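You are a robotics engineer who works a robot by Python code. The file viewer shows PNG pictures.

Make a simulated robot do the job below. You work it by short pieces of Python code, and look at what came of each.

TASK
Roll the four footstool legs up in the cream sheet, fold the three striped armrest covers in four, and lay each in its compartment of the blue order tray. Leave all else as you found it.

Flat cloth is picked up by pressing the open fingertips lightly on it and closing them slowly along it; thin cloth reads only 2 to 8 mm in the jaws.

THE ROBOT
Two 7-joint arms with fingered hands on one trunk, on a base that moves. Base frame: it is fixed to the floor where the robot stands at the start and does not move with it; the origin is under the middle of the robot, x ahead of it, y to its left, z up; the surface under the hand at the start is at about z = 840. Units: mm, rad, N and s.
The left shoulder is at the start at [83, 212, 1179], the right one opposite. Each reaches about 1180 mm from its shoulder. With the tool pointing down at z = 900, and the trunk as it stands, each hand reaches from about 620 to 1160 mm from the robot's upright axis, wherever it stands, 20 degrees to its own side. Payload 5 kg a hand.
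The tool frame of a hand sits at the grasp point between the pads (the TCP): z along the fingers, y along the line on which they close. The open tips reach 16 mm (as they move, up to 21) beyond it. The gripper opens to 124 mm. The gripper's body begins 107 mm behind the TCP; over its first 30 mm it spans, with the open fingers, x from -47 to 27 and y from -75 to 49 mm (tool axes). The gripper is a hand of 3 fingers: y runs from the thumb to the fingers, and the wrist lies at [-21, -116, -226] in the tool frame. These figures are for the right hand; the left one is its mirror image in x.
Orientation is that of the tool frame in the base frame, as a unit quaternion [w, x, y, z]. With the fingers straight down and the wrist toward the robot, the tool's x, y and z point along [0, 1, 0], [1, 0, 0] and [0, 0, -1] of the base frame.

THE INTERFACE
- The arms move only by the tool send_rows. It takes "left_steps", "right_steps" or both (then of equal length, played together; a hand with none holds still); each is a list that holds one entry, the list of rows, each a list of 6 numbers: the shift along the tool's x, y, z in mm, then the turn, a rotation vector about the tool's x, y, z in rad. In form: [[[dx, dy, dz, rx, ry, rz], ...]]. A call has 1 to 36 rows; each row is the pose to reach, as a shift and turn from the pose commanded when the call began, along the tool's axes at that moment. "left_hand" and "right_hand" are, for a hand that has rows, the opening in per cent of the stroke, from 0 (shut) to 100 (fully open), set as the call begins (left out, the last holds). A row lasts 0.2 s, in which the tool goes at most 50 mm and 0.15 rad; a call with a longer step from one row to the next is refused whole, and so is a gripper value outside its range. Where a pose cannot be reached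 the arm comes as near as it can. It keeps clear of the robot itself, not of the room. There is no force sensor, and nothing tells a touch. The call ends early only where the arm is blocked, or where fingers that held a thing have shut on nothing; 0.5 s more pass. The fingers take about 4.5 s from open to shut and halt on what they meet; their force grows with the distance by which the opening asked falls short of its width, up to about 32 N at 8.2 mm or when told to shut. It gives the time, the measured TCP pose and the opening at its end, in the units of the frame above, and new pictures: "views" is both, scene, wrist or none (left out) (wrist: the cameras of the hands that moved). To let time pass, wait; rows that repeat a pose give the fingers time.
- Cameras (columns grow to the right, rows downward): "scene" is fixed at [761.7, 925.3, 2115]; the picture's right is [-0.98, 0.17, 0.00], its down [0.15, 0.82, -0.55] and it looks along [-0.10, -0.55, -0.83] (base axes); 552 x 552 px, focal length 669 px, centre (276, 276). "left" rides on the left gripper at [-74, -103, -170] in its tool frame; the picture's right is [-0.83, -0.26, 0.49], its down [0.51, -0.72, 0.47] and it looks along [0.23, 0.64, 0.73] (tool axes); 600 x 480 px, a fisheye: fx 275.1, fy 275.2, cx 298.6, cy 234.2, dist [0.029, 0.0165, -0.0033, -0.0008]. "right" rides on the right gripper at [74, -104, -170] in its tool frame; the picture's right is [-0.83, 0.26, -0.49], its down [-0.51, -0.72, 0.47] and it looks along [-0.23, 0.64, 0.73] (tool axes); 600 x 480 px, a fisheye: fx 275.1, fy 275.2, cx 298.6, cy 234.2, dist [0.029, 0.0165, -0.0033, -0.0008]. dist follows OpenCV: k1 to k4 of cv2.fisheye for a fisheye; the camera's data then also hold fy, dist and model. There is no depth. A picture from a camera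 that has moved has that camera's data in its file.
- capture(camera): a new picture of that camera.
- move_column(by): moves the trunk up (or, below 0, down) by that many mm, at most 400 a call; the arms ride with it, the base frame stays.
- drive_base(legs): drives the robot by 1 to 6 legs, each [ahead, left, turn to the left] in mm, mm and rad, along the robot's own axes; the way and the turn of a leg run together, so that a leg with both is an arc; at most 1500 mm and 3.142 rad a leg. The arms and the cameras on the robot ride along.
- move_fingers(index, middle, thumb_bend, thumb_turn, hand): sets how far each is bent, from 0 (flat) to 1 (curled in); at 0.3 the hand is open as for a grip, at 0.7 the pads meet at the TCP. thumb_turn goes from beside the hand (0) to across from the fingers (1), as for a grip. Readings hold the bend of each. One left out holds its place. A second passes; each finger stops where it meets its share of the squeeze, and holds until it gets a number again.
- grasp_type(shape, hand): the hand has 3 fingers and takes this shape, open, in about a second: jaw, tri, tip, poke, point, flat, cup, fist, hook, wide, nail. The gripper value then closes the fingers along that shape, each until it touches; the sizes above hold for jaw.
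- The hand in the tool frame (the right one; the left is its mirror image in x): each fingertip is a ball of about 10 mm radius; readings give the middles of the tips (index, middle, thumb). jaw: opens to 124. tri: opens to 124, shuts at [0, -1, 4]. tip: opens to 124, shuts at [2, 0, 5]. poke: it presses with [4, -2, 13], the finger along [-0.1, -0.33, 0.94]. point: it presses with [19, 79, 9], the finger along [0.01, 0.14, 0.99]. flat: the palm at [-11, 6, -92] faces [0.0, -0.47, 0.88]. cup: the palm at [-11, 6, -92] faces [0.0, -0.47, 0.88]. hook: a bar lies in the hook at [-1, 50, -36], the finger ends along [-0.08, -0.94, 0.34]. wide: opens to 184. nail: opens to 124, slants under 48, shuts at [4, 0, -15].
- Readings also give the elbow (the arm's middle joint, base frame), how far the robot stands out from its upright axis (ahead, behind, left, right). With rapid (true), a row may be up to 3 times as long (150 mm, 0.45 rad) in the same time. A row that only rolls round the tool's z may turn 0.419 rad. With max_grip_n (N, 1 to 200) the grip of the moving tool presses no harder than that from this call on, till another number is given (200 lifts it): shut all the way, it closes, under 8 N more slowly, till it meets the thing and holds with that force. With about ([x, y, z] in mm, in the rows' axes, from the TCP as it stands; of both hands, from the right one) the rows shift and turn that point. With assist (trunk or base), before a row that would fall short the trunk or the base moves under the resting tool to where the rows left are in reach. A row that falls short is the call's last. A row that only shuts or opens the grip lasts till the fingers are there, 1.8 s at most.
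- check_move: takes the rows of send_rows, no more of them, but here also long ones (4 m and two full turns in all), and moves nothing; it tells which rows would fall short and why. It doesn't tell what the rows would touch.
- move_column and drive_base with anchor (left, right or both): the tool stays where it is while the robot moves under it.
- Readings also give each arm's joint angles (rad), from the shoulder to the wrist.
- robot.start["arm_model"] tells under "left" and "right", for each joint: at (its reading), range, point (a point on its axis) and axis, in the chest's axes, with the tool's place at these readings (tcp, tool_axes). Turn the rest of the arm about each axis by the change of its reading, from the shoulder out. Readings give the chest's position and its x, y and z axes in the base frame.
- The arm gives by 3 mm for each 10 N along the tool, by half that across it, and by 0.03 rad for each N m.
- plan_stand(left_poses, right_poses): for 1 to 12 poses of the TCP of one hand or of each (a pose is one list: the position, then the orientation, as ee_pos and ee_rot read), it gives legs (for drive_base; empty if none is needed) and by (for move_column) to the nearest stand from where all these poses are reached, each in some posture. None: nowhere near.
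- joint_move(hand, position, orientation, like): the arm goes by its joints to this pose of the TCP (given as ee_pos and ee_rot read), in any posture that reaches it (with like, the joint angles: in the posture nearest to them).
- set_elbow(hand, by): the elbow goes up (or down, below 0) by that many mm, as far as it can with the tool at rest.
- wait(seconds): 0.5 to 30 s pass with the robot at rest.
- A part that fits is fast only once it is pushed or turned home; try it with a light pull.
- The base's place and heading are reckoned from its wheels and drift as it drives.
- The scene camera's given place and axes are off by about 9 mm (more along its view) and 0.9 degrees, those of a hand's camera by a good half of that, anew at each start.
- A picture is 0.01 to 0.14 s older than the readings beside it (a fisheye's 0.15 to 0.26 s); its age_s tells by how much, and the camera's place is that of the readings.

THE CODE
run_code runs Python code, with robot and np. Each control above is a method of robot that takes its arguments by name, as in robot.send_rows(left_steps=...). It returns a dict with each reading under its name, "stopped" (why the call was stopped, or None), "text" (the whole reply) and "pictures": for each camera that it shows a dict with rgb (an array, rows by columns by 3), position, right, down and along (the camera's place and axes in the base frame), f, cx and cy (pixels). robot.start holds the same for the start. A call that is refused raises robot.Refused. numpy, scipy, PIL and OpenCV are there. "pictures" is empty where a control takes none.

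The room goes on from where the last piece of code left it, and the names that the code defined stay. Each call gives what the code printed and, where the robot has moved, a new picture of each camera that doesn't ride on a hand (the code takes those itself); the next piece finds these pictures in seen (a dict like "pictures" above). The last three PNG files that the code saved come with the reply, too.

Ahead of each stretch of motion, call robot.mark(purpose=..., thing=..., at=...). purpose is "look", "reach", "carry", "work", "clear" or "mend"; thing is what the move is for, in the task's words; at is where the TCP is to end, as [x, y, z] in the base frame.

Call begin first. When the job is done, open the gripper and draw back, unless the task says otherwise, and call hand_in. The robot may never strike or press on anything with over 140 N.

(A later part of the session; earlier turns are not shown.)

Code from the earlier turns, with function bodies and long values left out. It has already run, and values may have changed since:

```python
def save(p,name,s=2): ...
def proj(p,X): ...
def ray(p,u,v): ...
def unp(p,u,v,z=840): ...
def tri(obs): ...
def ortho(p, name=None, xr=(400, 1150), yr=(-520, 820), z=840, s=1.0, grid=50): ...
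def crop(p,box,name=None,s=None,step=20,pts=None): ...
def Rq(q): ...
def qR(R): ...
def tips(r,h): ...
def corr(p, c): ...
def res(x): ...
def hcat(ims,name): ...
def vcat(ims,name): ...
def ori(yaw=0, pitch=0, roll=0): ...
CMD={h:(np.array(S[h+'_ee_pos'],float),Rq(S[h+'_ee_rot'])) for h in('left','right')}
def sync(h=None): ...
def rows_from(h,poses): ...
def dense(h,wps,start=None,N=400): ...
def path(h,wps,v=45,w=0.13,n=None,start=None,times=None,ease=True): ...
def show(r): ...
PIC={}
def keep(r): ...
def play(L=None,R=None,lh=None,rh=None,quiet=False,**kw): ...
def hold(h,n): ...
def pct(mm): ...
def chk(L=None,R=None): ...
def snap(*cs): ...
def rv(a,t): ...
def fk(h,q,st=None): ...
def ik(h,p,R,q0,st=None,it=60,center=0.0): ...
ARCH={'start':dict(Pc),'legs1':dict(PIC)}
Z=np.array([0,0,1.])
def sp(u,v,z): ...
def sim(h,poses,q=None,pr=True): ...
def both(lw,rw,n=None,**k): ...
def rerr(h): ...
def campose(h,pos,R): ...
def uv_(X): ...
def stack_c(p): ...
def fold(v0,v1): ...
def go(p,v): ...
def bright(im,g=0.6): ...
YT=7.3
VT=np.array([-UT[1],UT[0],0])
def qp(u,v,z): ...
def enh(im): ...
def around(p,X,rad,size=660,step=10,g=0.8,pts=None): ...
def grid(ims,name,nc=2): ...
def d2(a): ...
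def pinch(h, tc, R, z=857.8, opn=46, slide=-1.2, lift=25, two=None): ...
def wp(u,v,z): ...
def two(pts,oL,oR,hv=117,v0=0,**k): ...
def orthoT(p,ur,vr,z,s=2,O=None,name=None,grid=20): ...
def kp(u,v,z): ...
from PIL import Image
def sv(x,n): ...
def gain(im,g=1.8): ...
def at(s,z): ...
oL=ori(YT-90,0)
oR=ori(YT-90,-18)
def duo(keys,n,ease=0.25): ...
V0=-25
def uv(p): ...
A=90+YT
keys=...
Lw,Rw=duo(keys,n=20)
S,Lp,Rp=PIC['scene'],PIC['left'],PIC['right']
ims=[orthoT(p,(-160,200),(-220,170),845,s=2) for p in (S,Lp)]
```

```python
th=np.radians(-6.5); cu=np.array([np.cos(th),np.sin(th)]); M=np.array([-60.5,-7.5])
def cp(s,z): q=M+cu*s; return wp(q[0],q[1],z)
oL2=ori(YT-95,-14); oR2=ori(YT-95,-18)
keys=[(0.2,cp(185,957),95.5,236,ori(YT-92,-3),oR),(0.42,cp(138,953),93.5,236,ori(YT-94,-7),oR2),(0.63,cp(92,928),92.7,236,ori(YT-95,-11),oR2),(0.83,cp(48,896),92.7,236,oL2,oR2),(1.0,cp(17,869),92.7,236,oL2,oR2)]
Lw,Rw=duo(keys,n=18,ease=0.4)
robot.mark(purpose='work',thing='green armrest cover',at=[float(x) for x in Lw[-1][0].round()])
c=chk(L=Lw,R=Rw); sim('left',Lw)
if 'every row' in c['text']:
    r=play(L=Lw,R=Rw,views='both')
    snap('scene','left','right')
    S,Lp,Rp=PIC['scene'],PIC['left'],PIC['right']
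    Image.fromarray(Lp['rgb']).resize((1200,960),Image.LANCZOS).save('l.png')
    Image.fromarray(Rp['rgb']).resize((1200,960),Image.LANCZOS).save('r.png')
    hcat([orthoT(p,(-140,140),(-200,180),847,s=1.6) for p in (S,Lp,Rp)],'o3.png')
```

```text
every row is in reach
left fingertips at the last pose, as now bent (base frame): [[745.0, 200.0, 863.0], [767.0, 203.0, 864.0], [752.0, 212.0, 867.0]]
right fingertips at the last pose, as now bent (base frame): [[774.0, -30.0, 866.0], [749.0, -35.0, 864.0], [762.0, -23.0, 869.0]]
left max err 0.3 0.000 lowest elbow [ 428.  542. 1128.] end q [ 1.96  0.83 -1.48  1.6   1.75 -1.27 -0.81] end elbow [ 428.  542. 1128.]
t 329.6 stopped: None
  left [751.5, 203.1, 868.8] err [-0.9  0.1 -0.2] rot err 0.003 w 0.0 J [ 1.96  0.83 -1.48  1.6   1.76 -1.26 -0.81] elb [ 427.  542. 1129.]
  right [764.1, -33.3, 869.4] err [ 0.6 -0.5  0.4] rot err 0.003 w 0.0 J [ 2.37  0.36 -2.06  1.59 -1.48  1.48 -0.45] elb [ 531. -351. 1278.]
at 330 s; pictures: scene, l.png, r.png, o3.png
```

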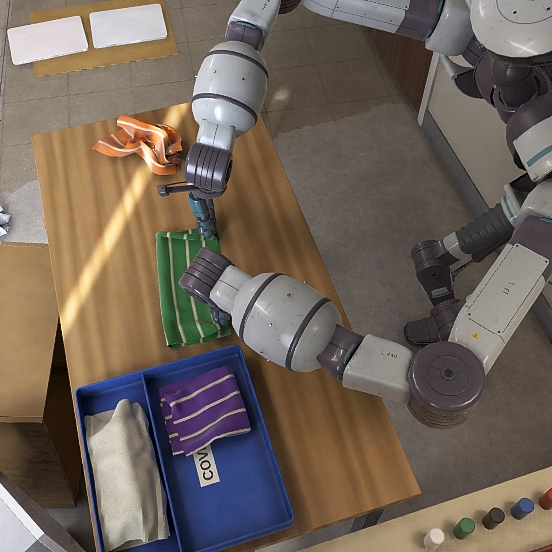

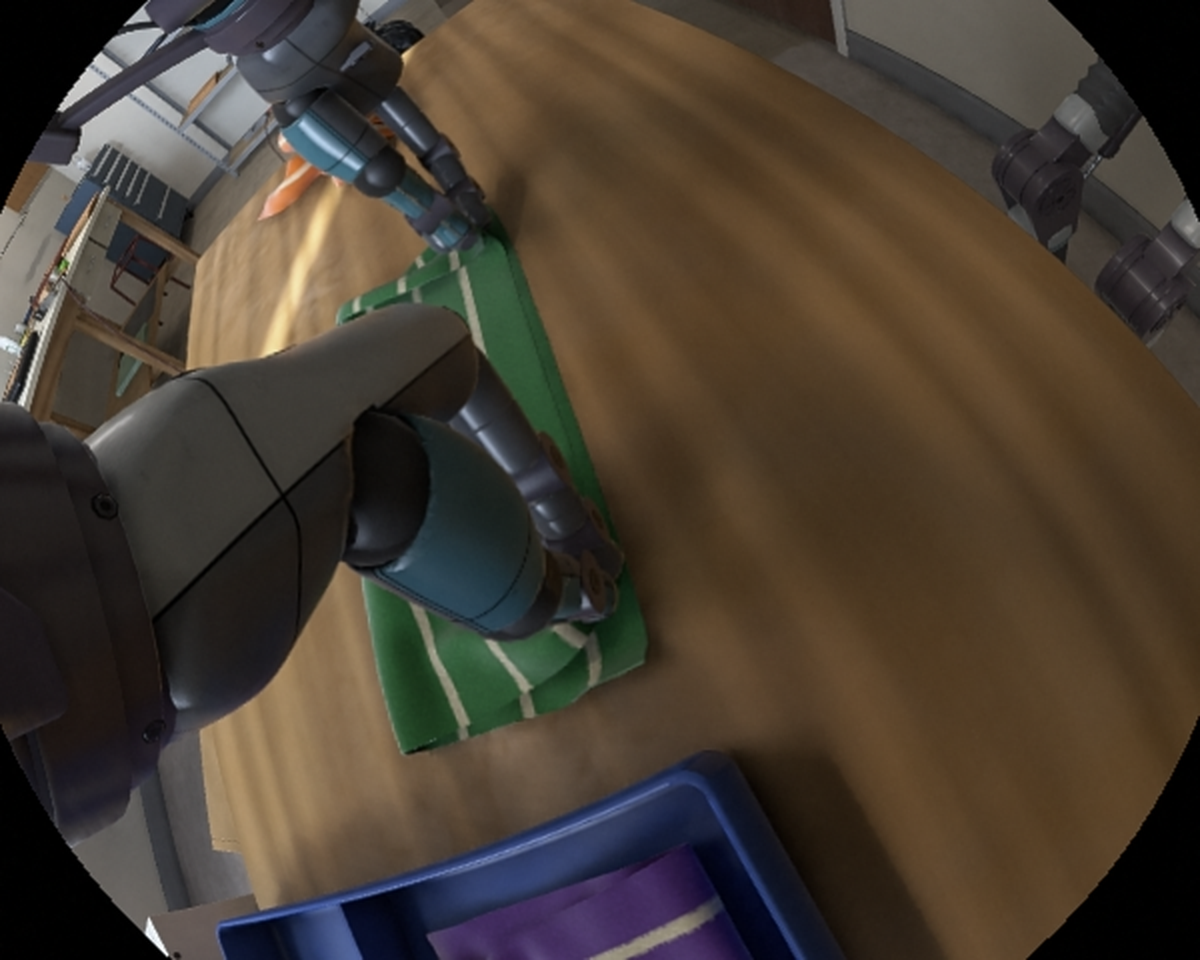

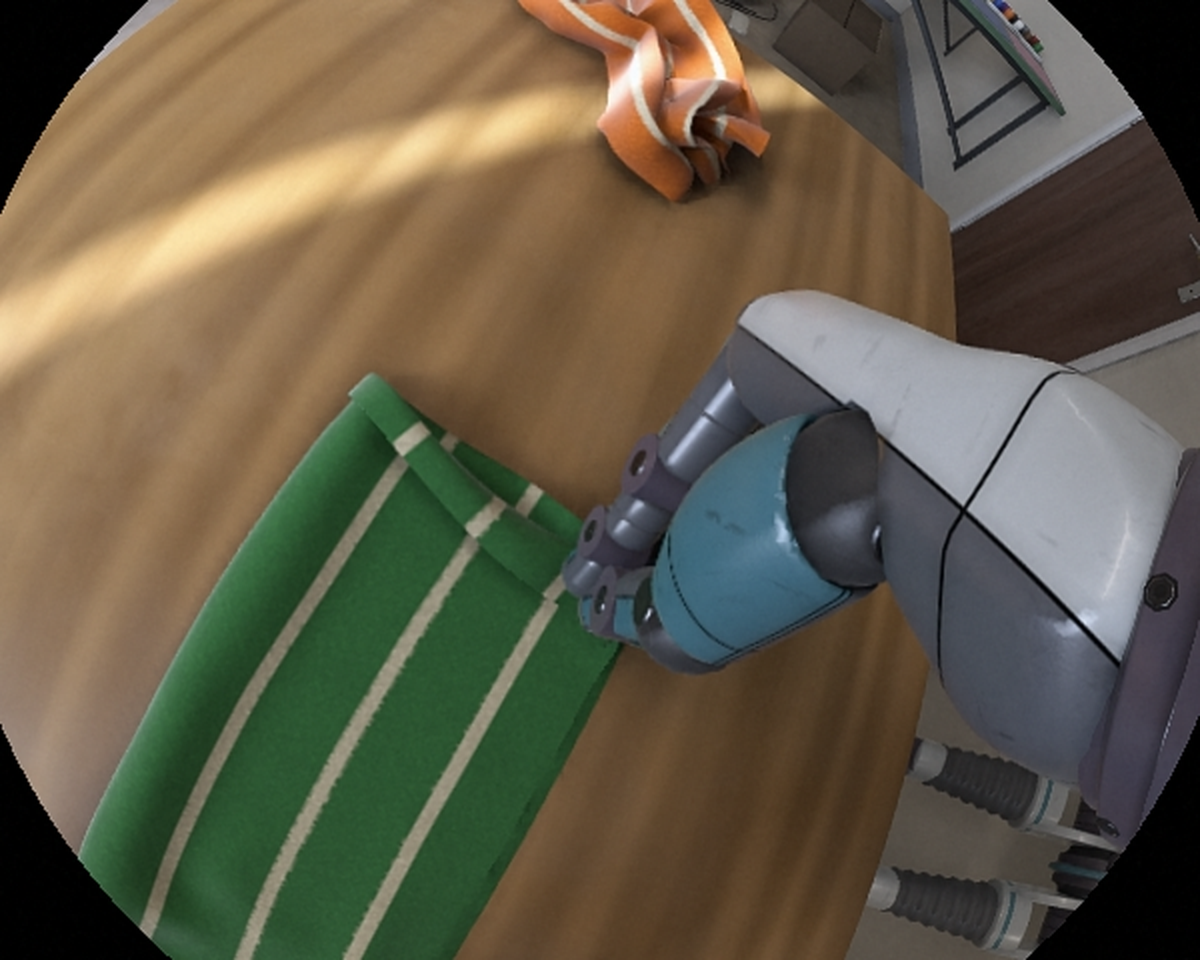

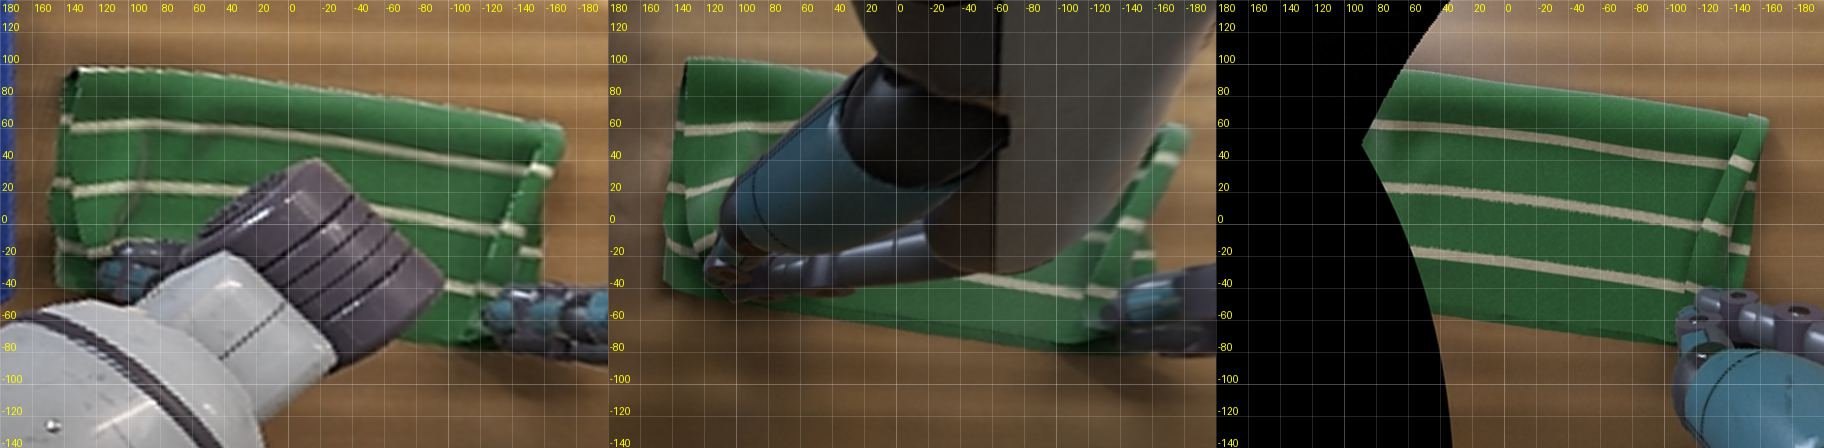

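```python
robot.mark(purpose='clear',thing='green armrest cover',at=[float(x) for x in (CMD['left'][0]+np.array([0,8,45])).round()])
pl,Rl=CMD['left']; pr,Rr=CMD['right']
Lw=[(pl+VT*1.0*i+Z*0,Rl) for i in range(1,9)]
Rw=[(pr-VT*1.0*i-Z*0.4*i,Rr) for i in range(1,9)]
r=play(L=Lw,R=Rw,lh=pct(44),rh=pct(44),views='both')
snap('scene','left','right')
S,Lp,Rp=PIC['scene'],PIC['left'],PIC['right']
crop(Lp,(160,220,360,400),s=5).save('l.png')
crop(Rp,(160,160,360,360),s=5).save('r.png')
print(np.array([uv(t) for t in tips(r,'right')]).round(),np.array([uv(t) for t in tips(r,'left')]).round())
hcat([orthoT(p,(-140,140),(-200,180),847,s=1.6) for p in (S,Lp,Rp)],'o3.png')
```

```text
t 332.7 stopped: None
  left [749.9, 210.6, 869.6] err [-1.5 -0.3  0.6] rot err 0.003 w 42.9 J [ 1.96  0.84 -1.48  1.6   1.76 -1.26 -0.82] elb [ 424.  546. 1129.]
  right [764.5, -40.3, 870.5] err [-0.   0.4  4.7] rot err 0.009 w 44.4 J [ 2.38  0.37 -2.06  1.6  -1.49  1.48 -0.45] elb [ 529. -356. 1279.]
[[ -47. -163.  857.]
 [ -72. -162.  856.]
 [ -51. -103.  879.]] [[-47.  87. 857.]
 [-23.  85. 857.]
 [-33. 149. 875.]]
at 333 s; pictures: scene, l.png, r.png, o3.png
```

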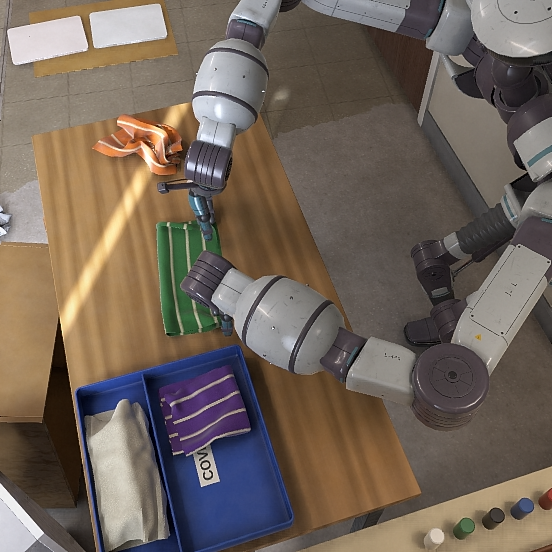

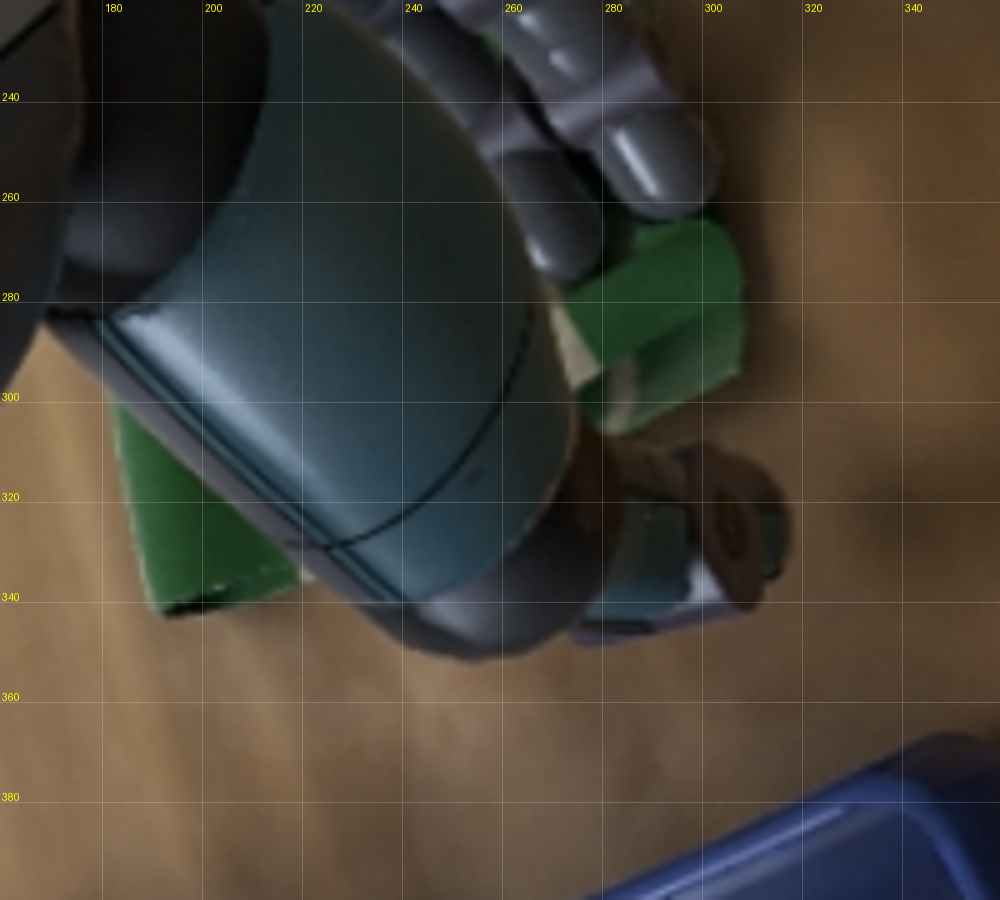

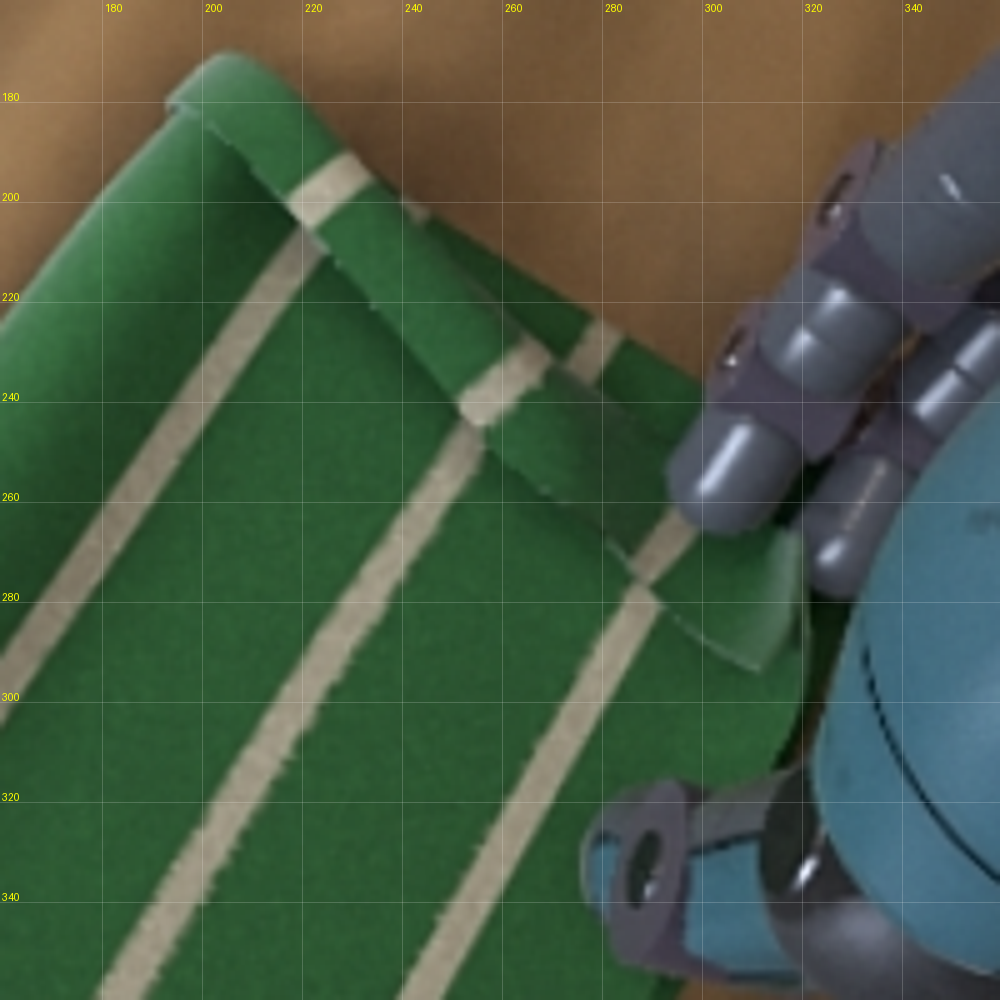

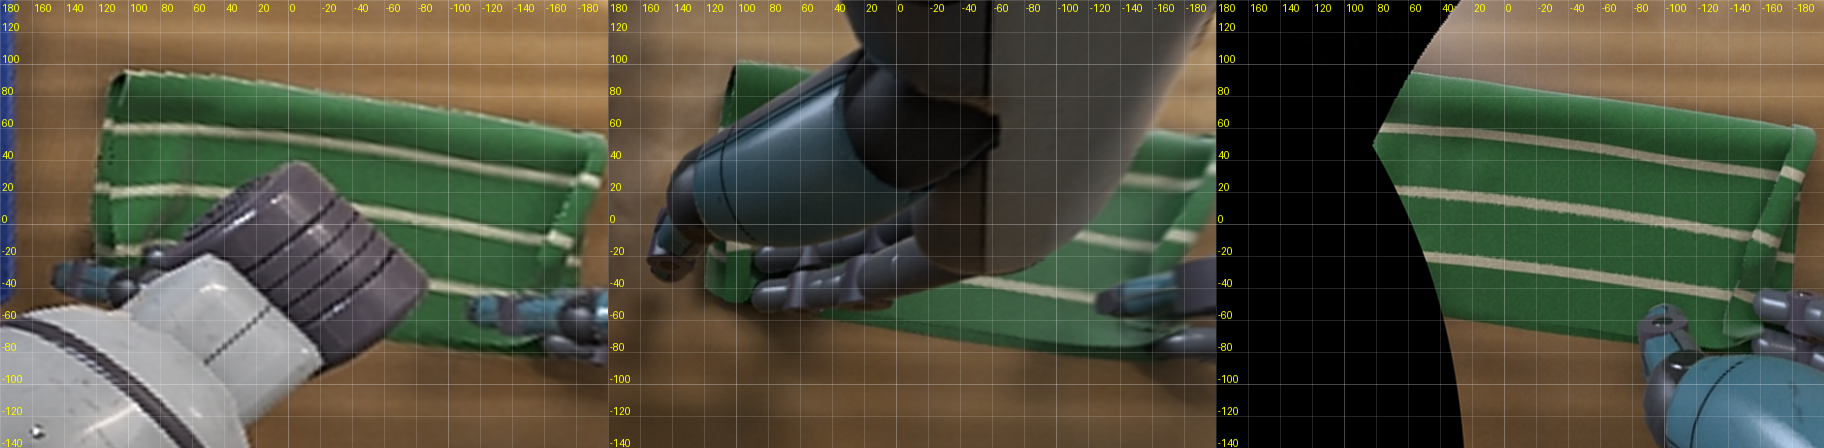

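```python
robot.mark(purpose='work',thing='green armrest cover',at=[float(x) for x in wp(-60,-240,880).round()])
pl,Rl=CMD['left']; pr,Rr=CMD['right']
q=uv(pr); print(q)
oS=ori(YT-95,8)
Rw=path('right',[(wp(q[0],q[1]-3,874),ori(YT-95,-8)),(wp(q[0]+2,q[1]-12,869),oS),(wp(q[0]-2,q[1]-60,868.5),oS),(wp(q[0]-6,q[1]-100,870),oS),(wp(q[0]-6,q[1]-115,905),oS)],v=14,w=0.1)
Lw=[(pl-Z*min(1.5,0.5*i),Rl) for i in range(1,len(Rw)+1)]
print(len(Rw))
r=play(L=Lw,R=Rw,views='both')
snap('scene','left','right')
S,Lp,Rp=PIC['scene'],PIC['left'],PIC['right']
Image.fromarray(Rp['rgb']).resize((1200,960),Image.LANCZOS).save('r.png')
hcat([orthoT(p,(-140,140),(-240,160),847,s=1.6) for p in (S,Lp,Rp)],'o3.png')
```

```text
[ -53.07275152 -135.04436229  865.8       ]
16
t 336.3 stopped: None
  left [751.2, 210.0, 867.9] err [-0.2 -0.9  0.4] rot err 0.005 w 44.4 J [ 1.96  0.84 -1.48  1.6   1.76 -1.26 -0.83] elb [ 424.  545. 1128.]
  right [772.9, -155.7, 905.4] err [-0.3 -0.2  0.4] rot err 0.004 w 45.1 J [ 2.48  0.31 -2.25  1.59 -1.57  1.73 -0.48] elb [ 524. -332. 1324.]
at 336 s; pictures: scene, r.png, o3.png
```

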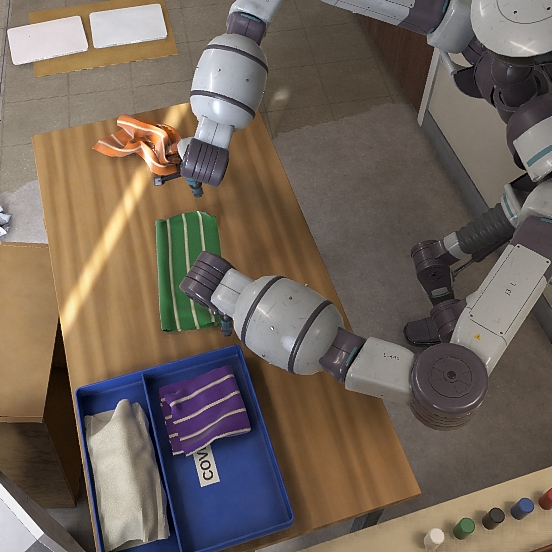

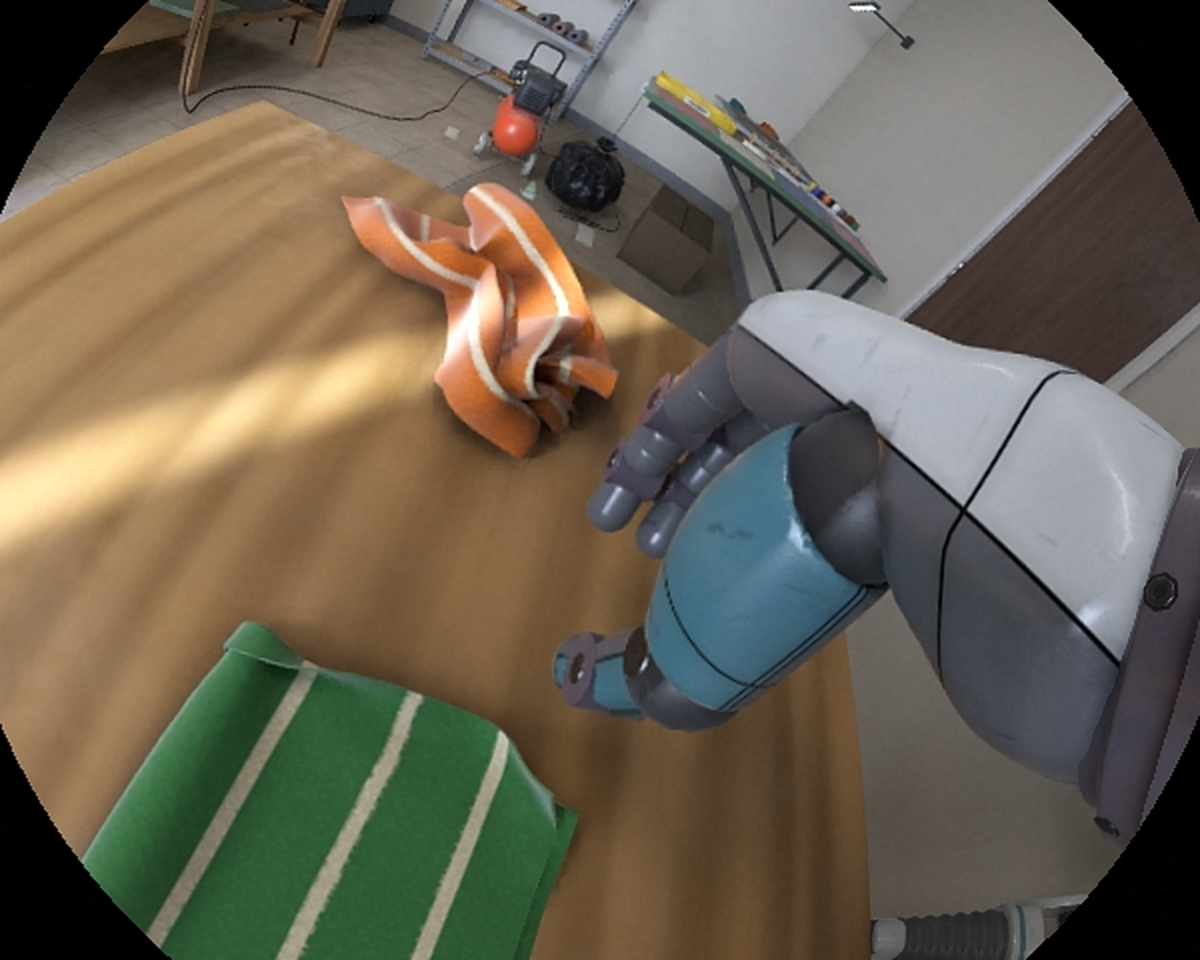

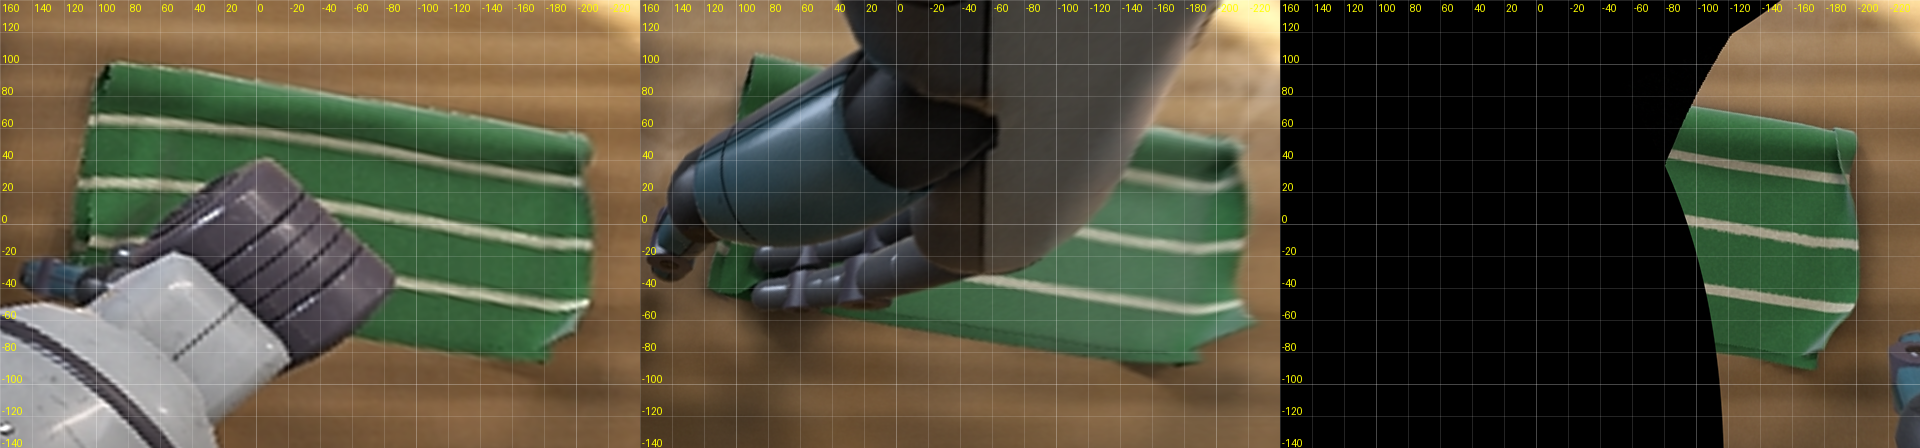

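```python
ARCH['or_r1']=Rp if isinstance(ARCH,dict) else None
robot.mark(purpose='reach',thing='green armrest cover',at=[float(x) for x in wp(7,-43,859).round()])
pl,Rl=CMD['left']; pr,Rr=CMD['right']
RG=ori(YT-90-8.8,-0.2)
n=12
Lw=path('left',[(pl+np.array([0,-2,35.]),ori(YT-96,-9)),(wp(0,10,915),RG),(wp(7,-43,900),RG)],n=n)
Rw=path('right',[(np.array([800,-190,975.]),ori(-80,4)),(np.array([985,-350,975.]),ori(-45,0))],n=n)
print(len(Lw),len(Rw))
c=chk(L=Lw,R=Rw); sim('right',Rw)
if 'every row' in c['text']:
    r=play(L=Lw,R=Rw,lh=pct(72),rh=pct(48),views='both')
    snap('scene','left','right')
    S,Lp,Rp=PIC['scene'],PIC['left'],PIC['right']
    Image.fromarray(Rp['rgb']).resize((1200,960),Image.LANCZOS).save('r.png')
    Image.fromarray(Lp['rgb']).resize((1200,960),Image.LANCZOS).save('l.png')
    hcat([orthoT(p,(-140,140),(-240,160),847,s=2) for p in (S,Lp)],'o3.png')
```

```text
12 12
every row is in reach
left fingertips at the last pose, as now bent (base frame): [[802.0, 27.0, 895.0], [826.0, 26.0, 895.0], [813.0, 91.0, 897.0]]
right fingertips at the last pose, as now bent (base frame): [[1013.0, -366.0, 971.0], [996.0, -384.0, 971.0], [962.0, -327.0, 972.0]]
right max err 0.0 0.000 lowest elbow [ 486. -439. 1303.] end q [ 2.47  0.55 -2.21  1.16 -1.77  1.15 -1.68] end elbow [ 486. -439. 1303.]
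t 339.9 stopped: None
  left [812.0, 57.8, 899.3] err [-0.4 -0.4 -0.7] rot err 0.005 w 69.9 J [ 1.94  0.59 -1.4   1.37  1.91 -1.2  -0.92] elb [ 494.  450. 1112.]
  right [985.6, -349.4, 975.4] err [0.6 0.6 0.4] rot err 0.007 w 47.7 J [ 2.41  0.58 -2.1   1.16 -1.86  1.21 -1.68] elb [ 486. -450. 1284.]
at 340 s; pictures: scene, r.png, l.png, o3.png
```

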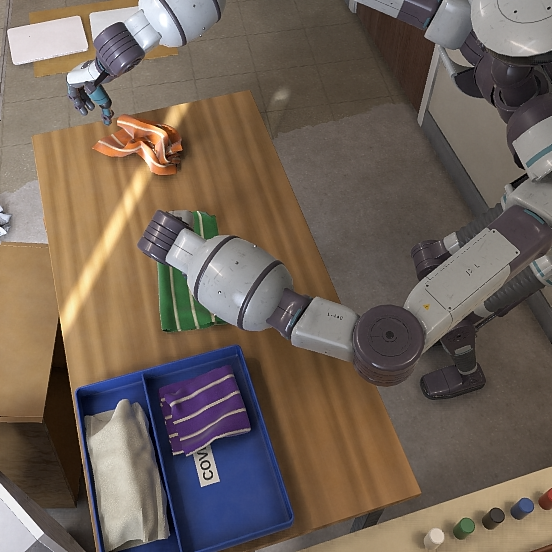

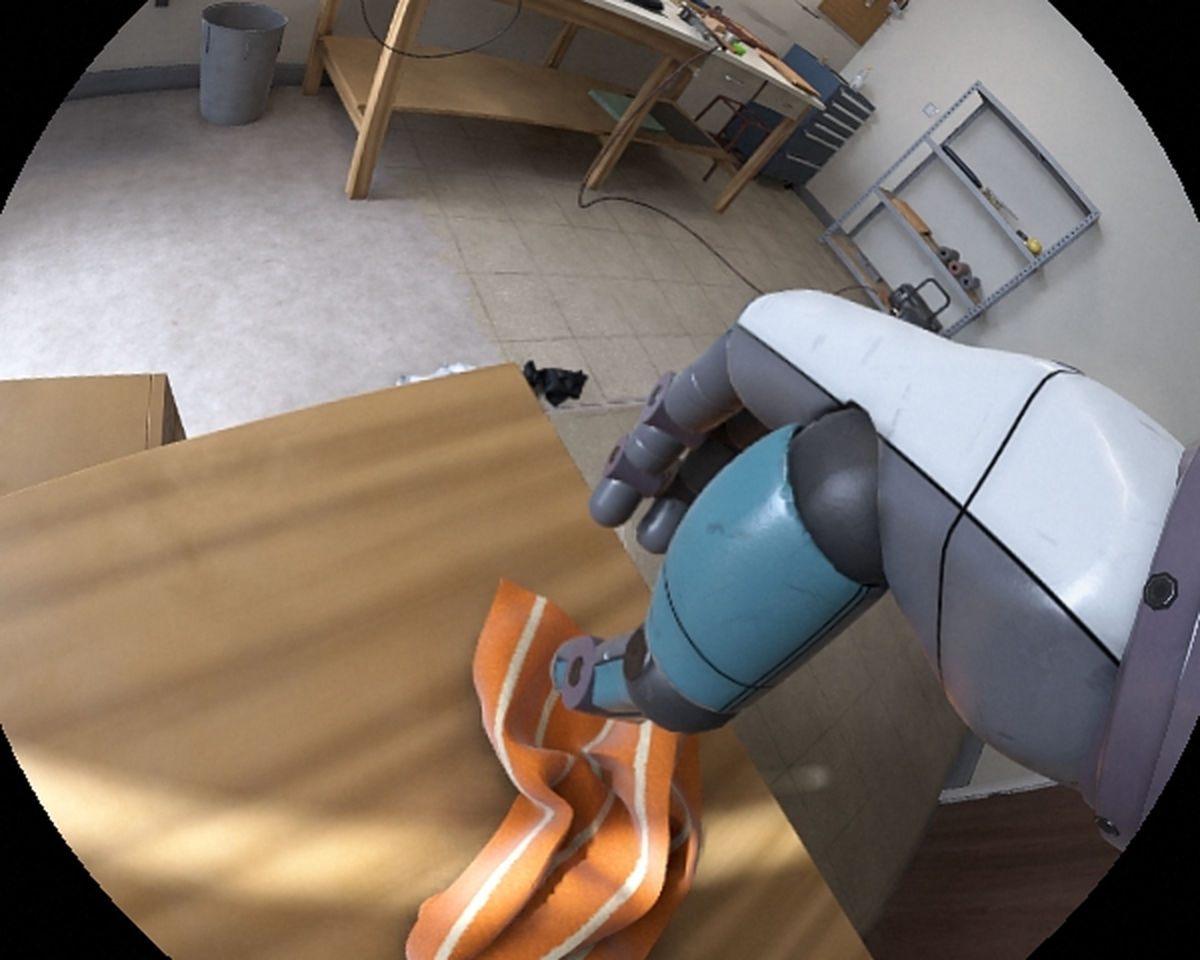

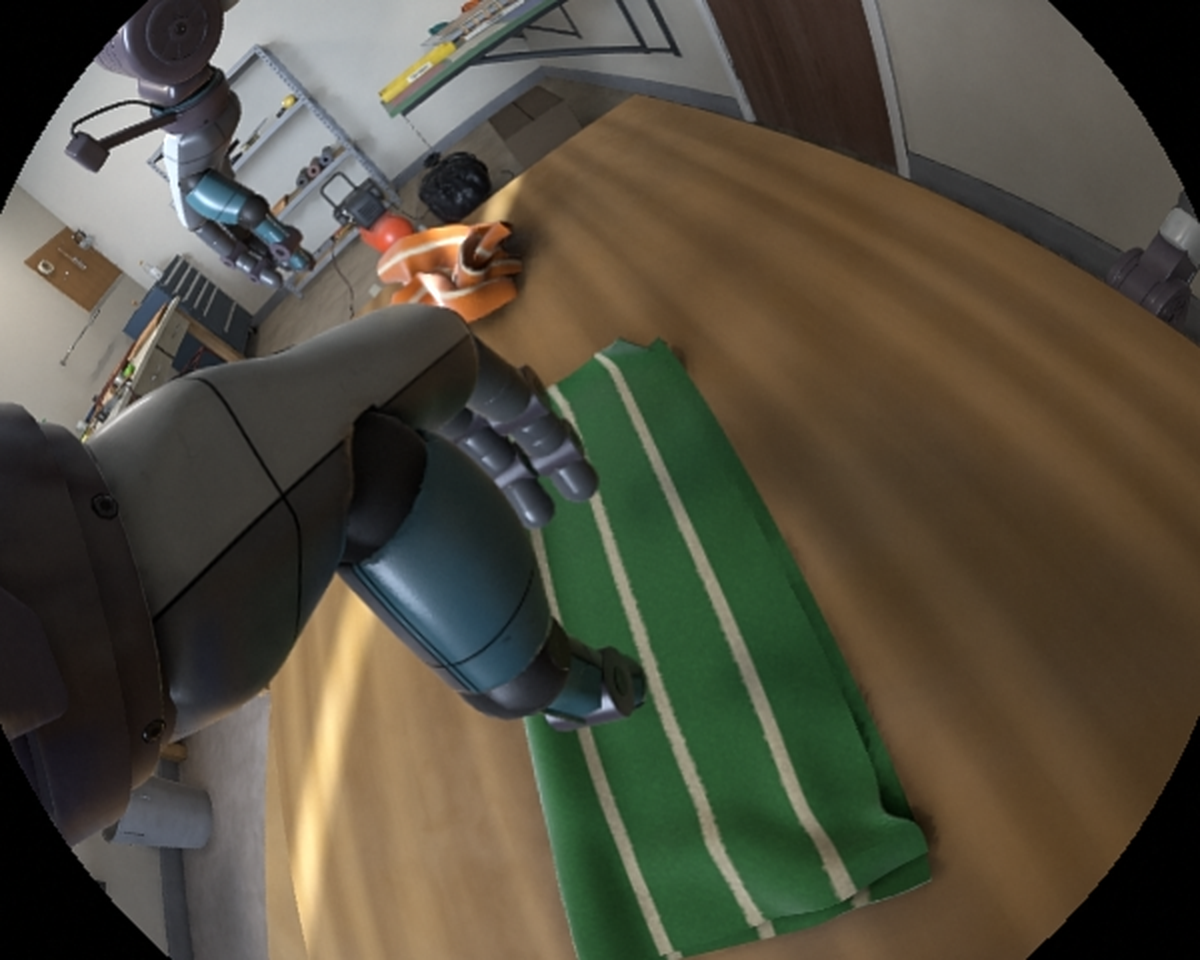

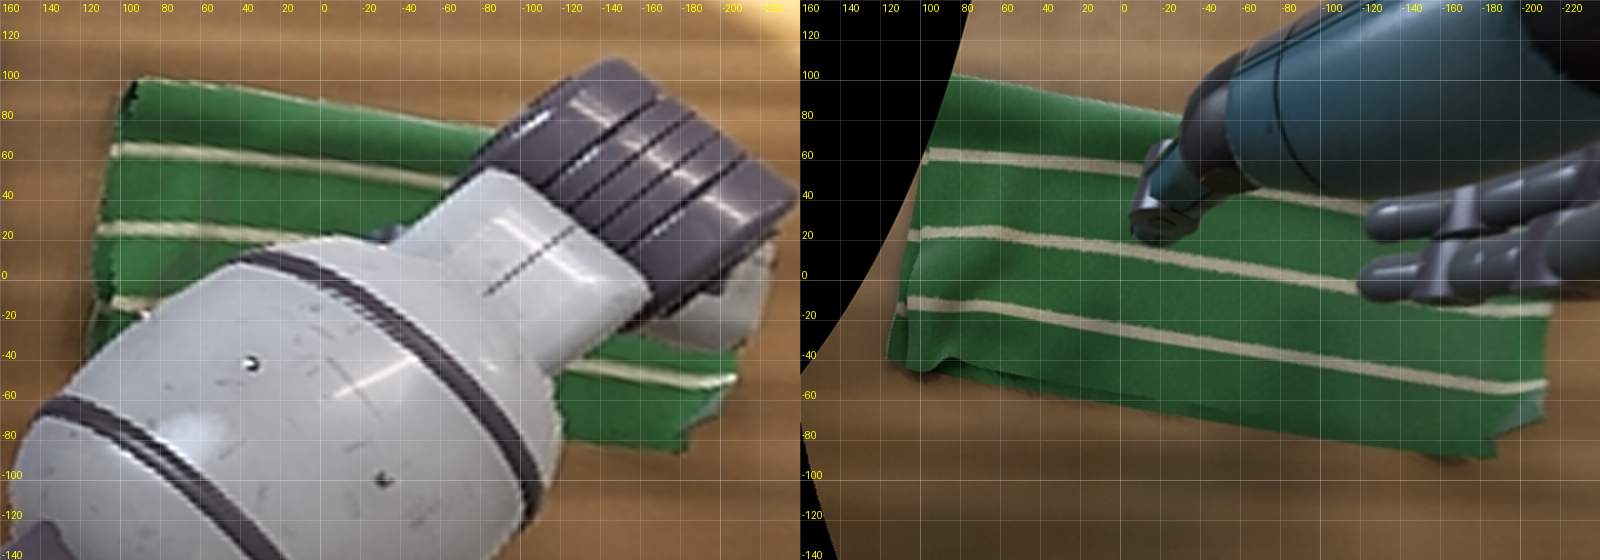

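```python
ARCH['or_r2']=Rp; ARCH['or_l1']=Lp
RG=ori(YT-90-8,-0.2)
tc=wp(4,-46,0)
ims=pinch('left',tc[:2],RG,z=858.3,opn=72,slide=0)
robot.mark(purpose='work',thing='green armrest cover',at=[float(tc[0]),float(tc[1]),1030.])
p=CMD['left'][0].copy()
r=play(L=path('left',[(np.array([p[0],p[1],920.]),RG),(np.array([p[0]-2,p[1]+8,1030.]),ori(YT-92,0))],v=24),views='both')
snap('scene','left','right')
S,Lp,Rp=PIC['scene'],PIC['left'],PIC['right']
hcat([i.crop((150,130,450,460)).resize((600,660),Image.LANCZOS) for i in list(ims)+[Image.fromarray(PIC['left']['rgb'])]],'a.png')
crop(S,(130,190,270,330),s=6).save('b.png')
```

```text
down [810.0, 54.3, 860.1] [854.3 854.5 856.9] [-0.0035 -0.002  -0.0002]
shut [810.0, 53.9, 860.9] 0.0 [[-12.1, 6.2, 5.6], [16.9, 2.7, 4.8], [-2.4, -13.0, 3.6]]
t 350.1 stopped: None
  left [808.2, 63.2, 1029.9] err [ 0.4  0.3 -0.1] rot err 0.002 w 0.0 J [ 2.09  0.63 -1.36  1.44  1.93 -1.25 -0.71] elb [ 490.  466. 1174.]
  right [985.6, -349.3, 975.3] err [0.6 0.7 0.3] rot err 0.007 w 47.7 J [ 2.41  0.58 -2.1   1.16 -1.86  1.21 -1.68] elb [ 486. -450. 1283.]
at 350 s; pictures: scene, a.png, b.png
```

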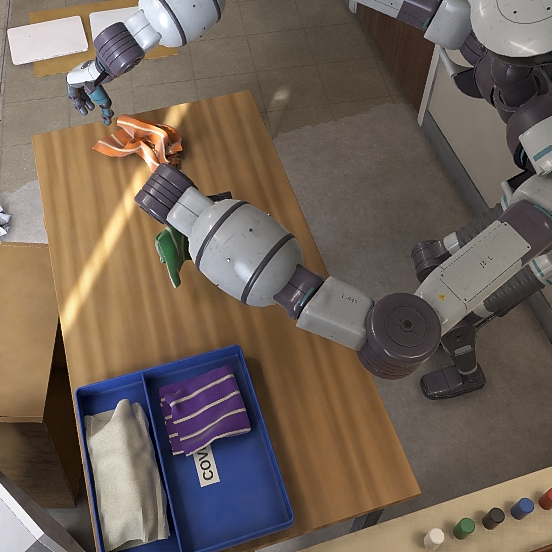

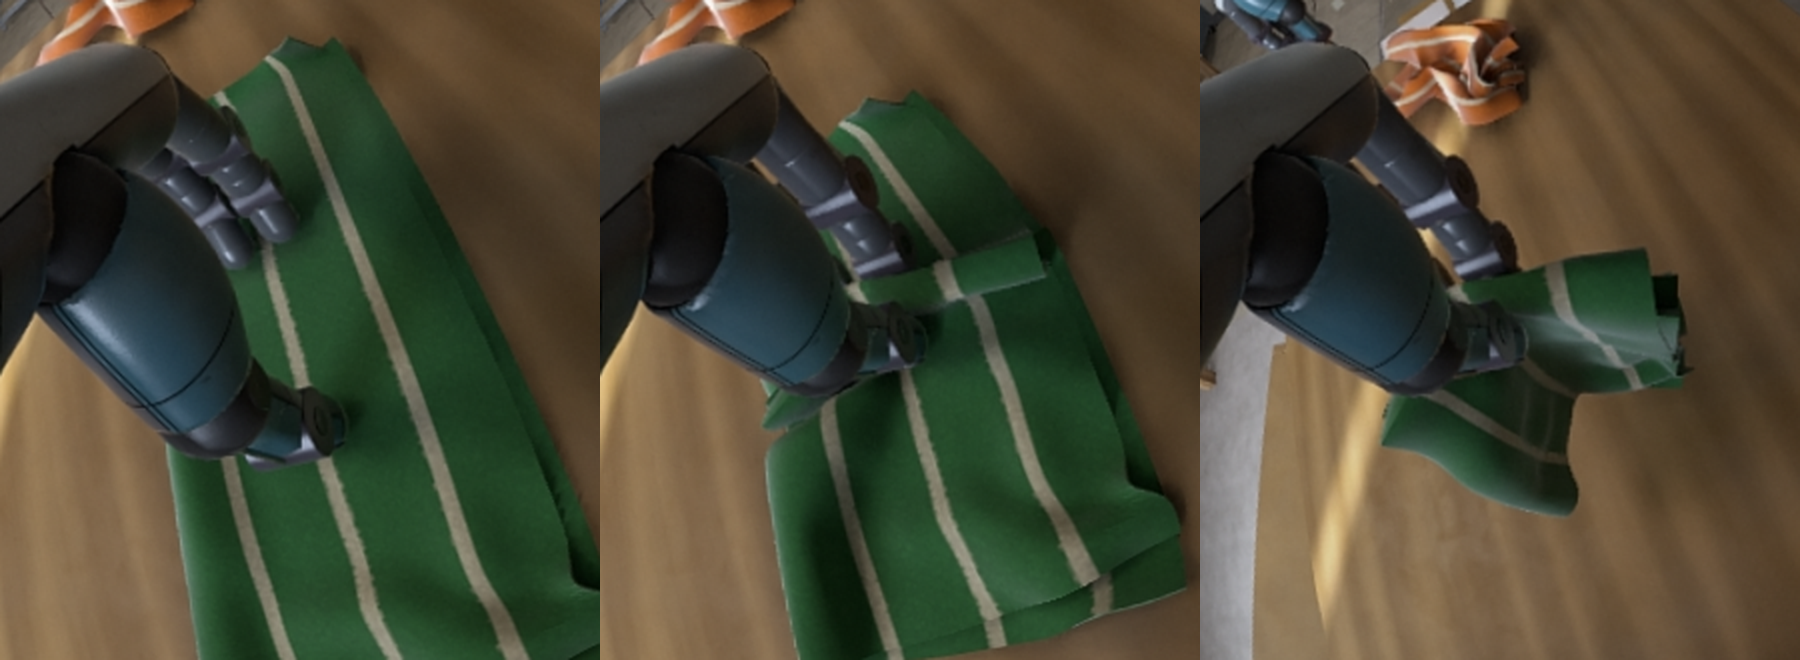

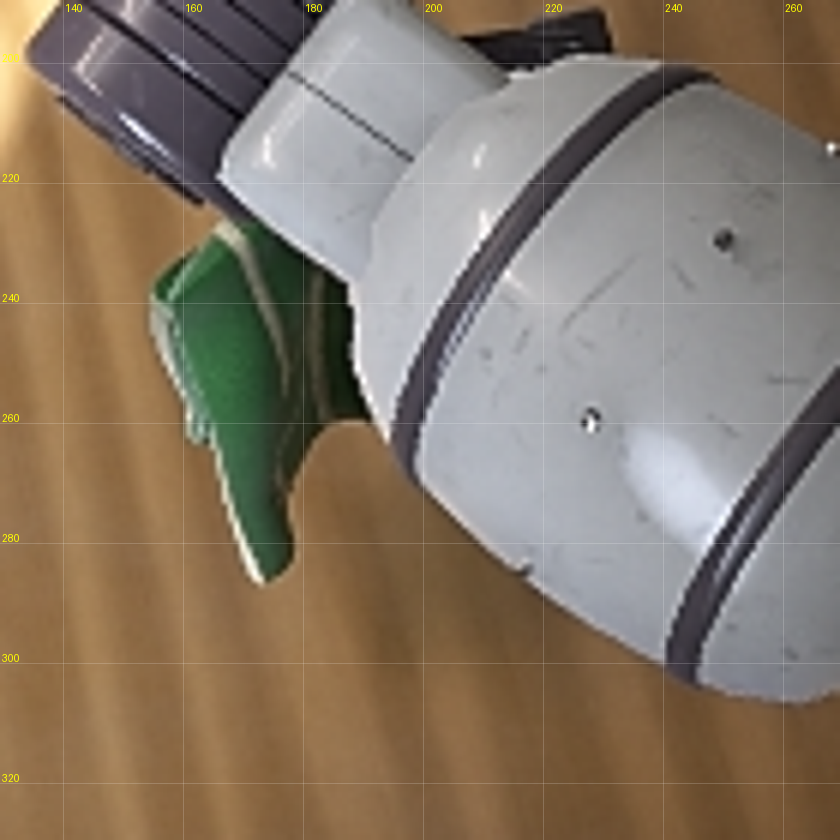

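```python
gain(crop(Lp,(225,230,410,400),s=6),1.4).save('a.png')
Image.fromarray(Rp['rgb']).resize((1200,960),Image.LANCZOS).save('r.png')
X,e=tri([(S,174,286.5),(Lp,335,388)]); print(uv(X).round(),e, uv(CMD['left'][0]).round())
X,e=tri([(S,185,259.5),(Lp,338,328)]); print(uv(X).round(),e)
X,e=tri([(S,155,241),(Lp,242,351)]); print(uv(X).round(),e)
```

```text
[ 50.  21. 889.] [2.9 2.9] [   3.  -38. 1030.]
[ 15. -39. 897.] [1.1 1.1]
[  68.  -14. 1020.] [0.4 0.4]
at 350 s; pictures: a.png, r.png
```

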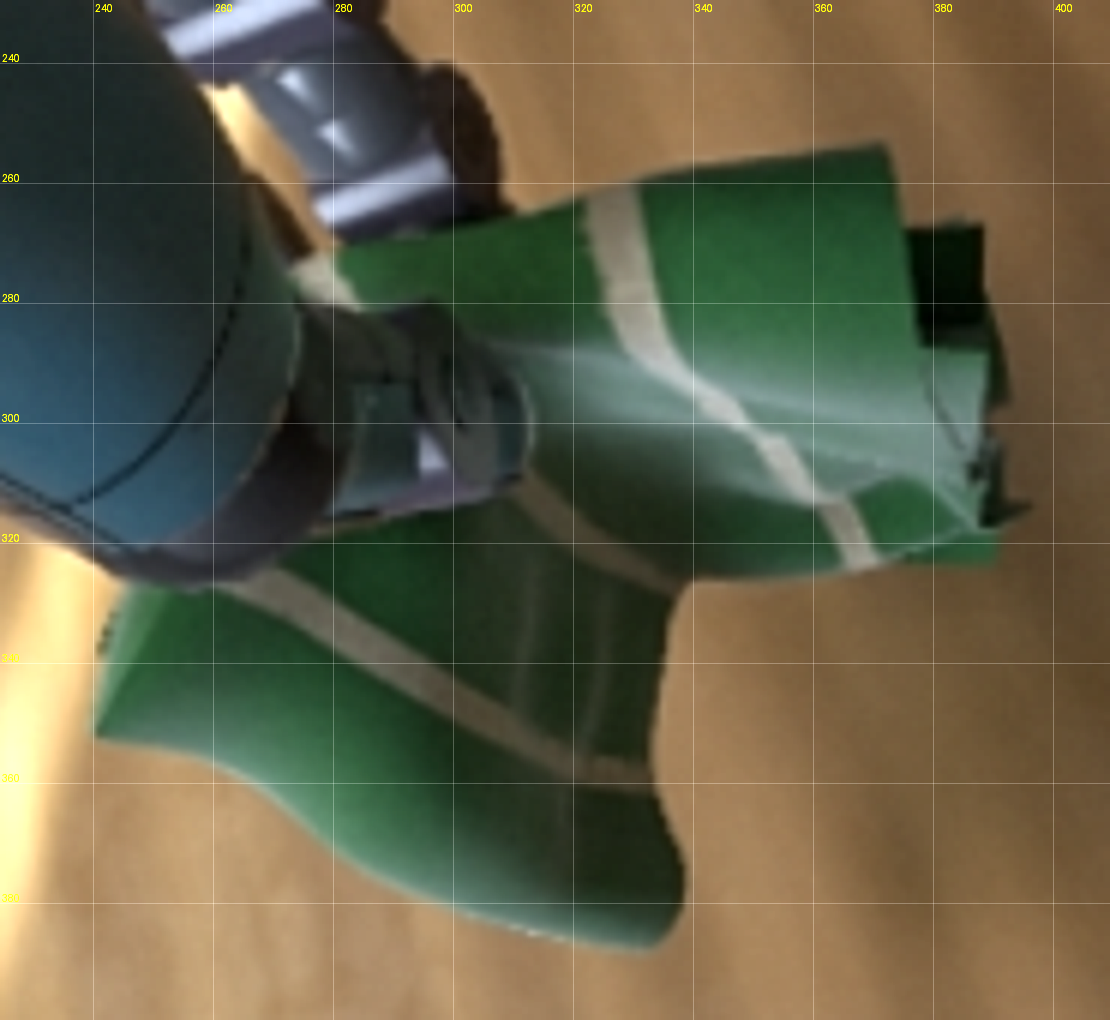

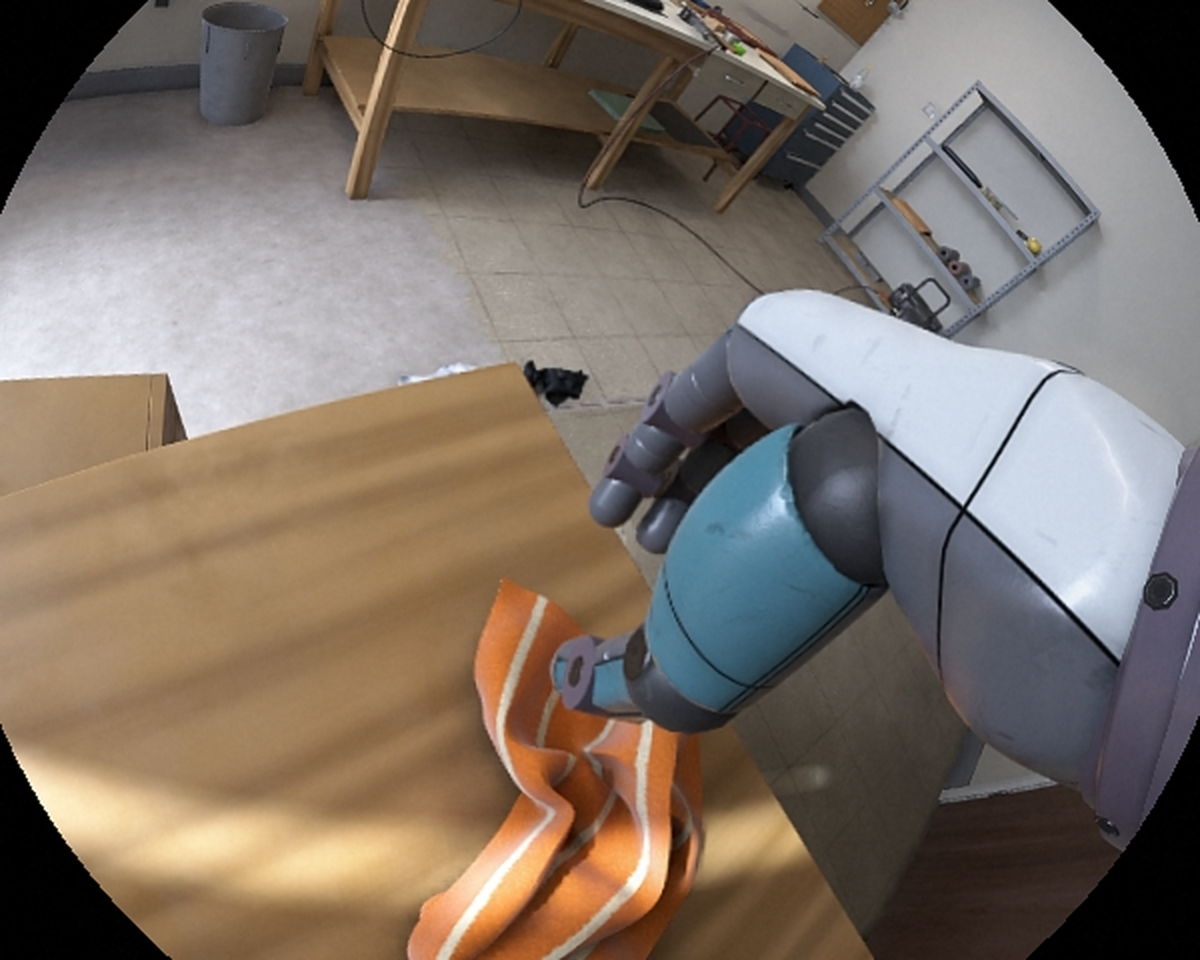

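```python
yy=YT-90
U=-4
wps_in=[(kp(U,-60,1062),ori(yy,0)),(kp(U,140,1045),ori(yy,-2)),(kp(U,163,1005),ori(yy,-5))]
W1=path('left',wps_in,v=45)
wps_lay=[(kp(U,145,975),ori(yy,-9)),(kp(U,108,940),ori(yy,-15)),(kp(U,66,908),ori(yy,-22)),(kp(U,32,887),ori(yy,-26))]
W2=path('left',wps_lay,v=22,start=W1[-1])
print(len(W1),len(W2))
chk(L=W1+W2); sim('left',W1+W2)
```

```text
16 10
every row is in reach
left fingertips at the last pose, as now bent (base frame): [[789.0, 512.0, 880.0], [817.0, 521.0, 882.0], [797.0, 529.0, 889.0]]
left max err 0.2 0.001 lowest elbow [ 382.  585. 1150.] end q [ 2.01  0.97 -1.48  1.19  1.69 -1.49 -1.24] end elbow [ 382.  585. 1150.]
at 352 s; pictures: scene
```

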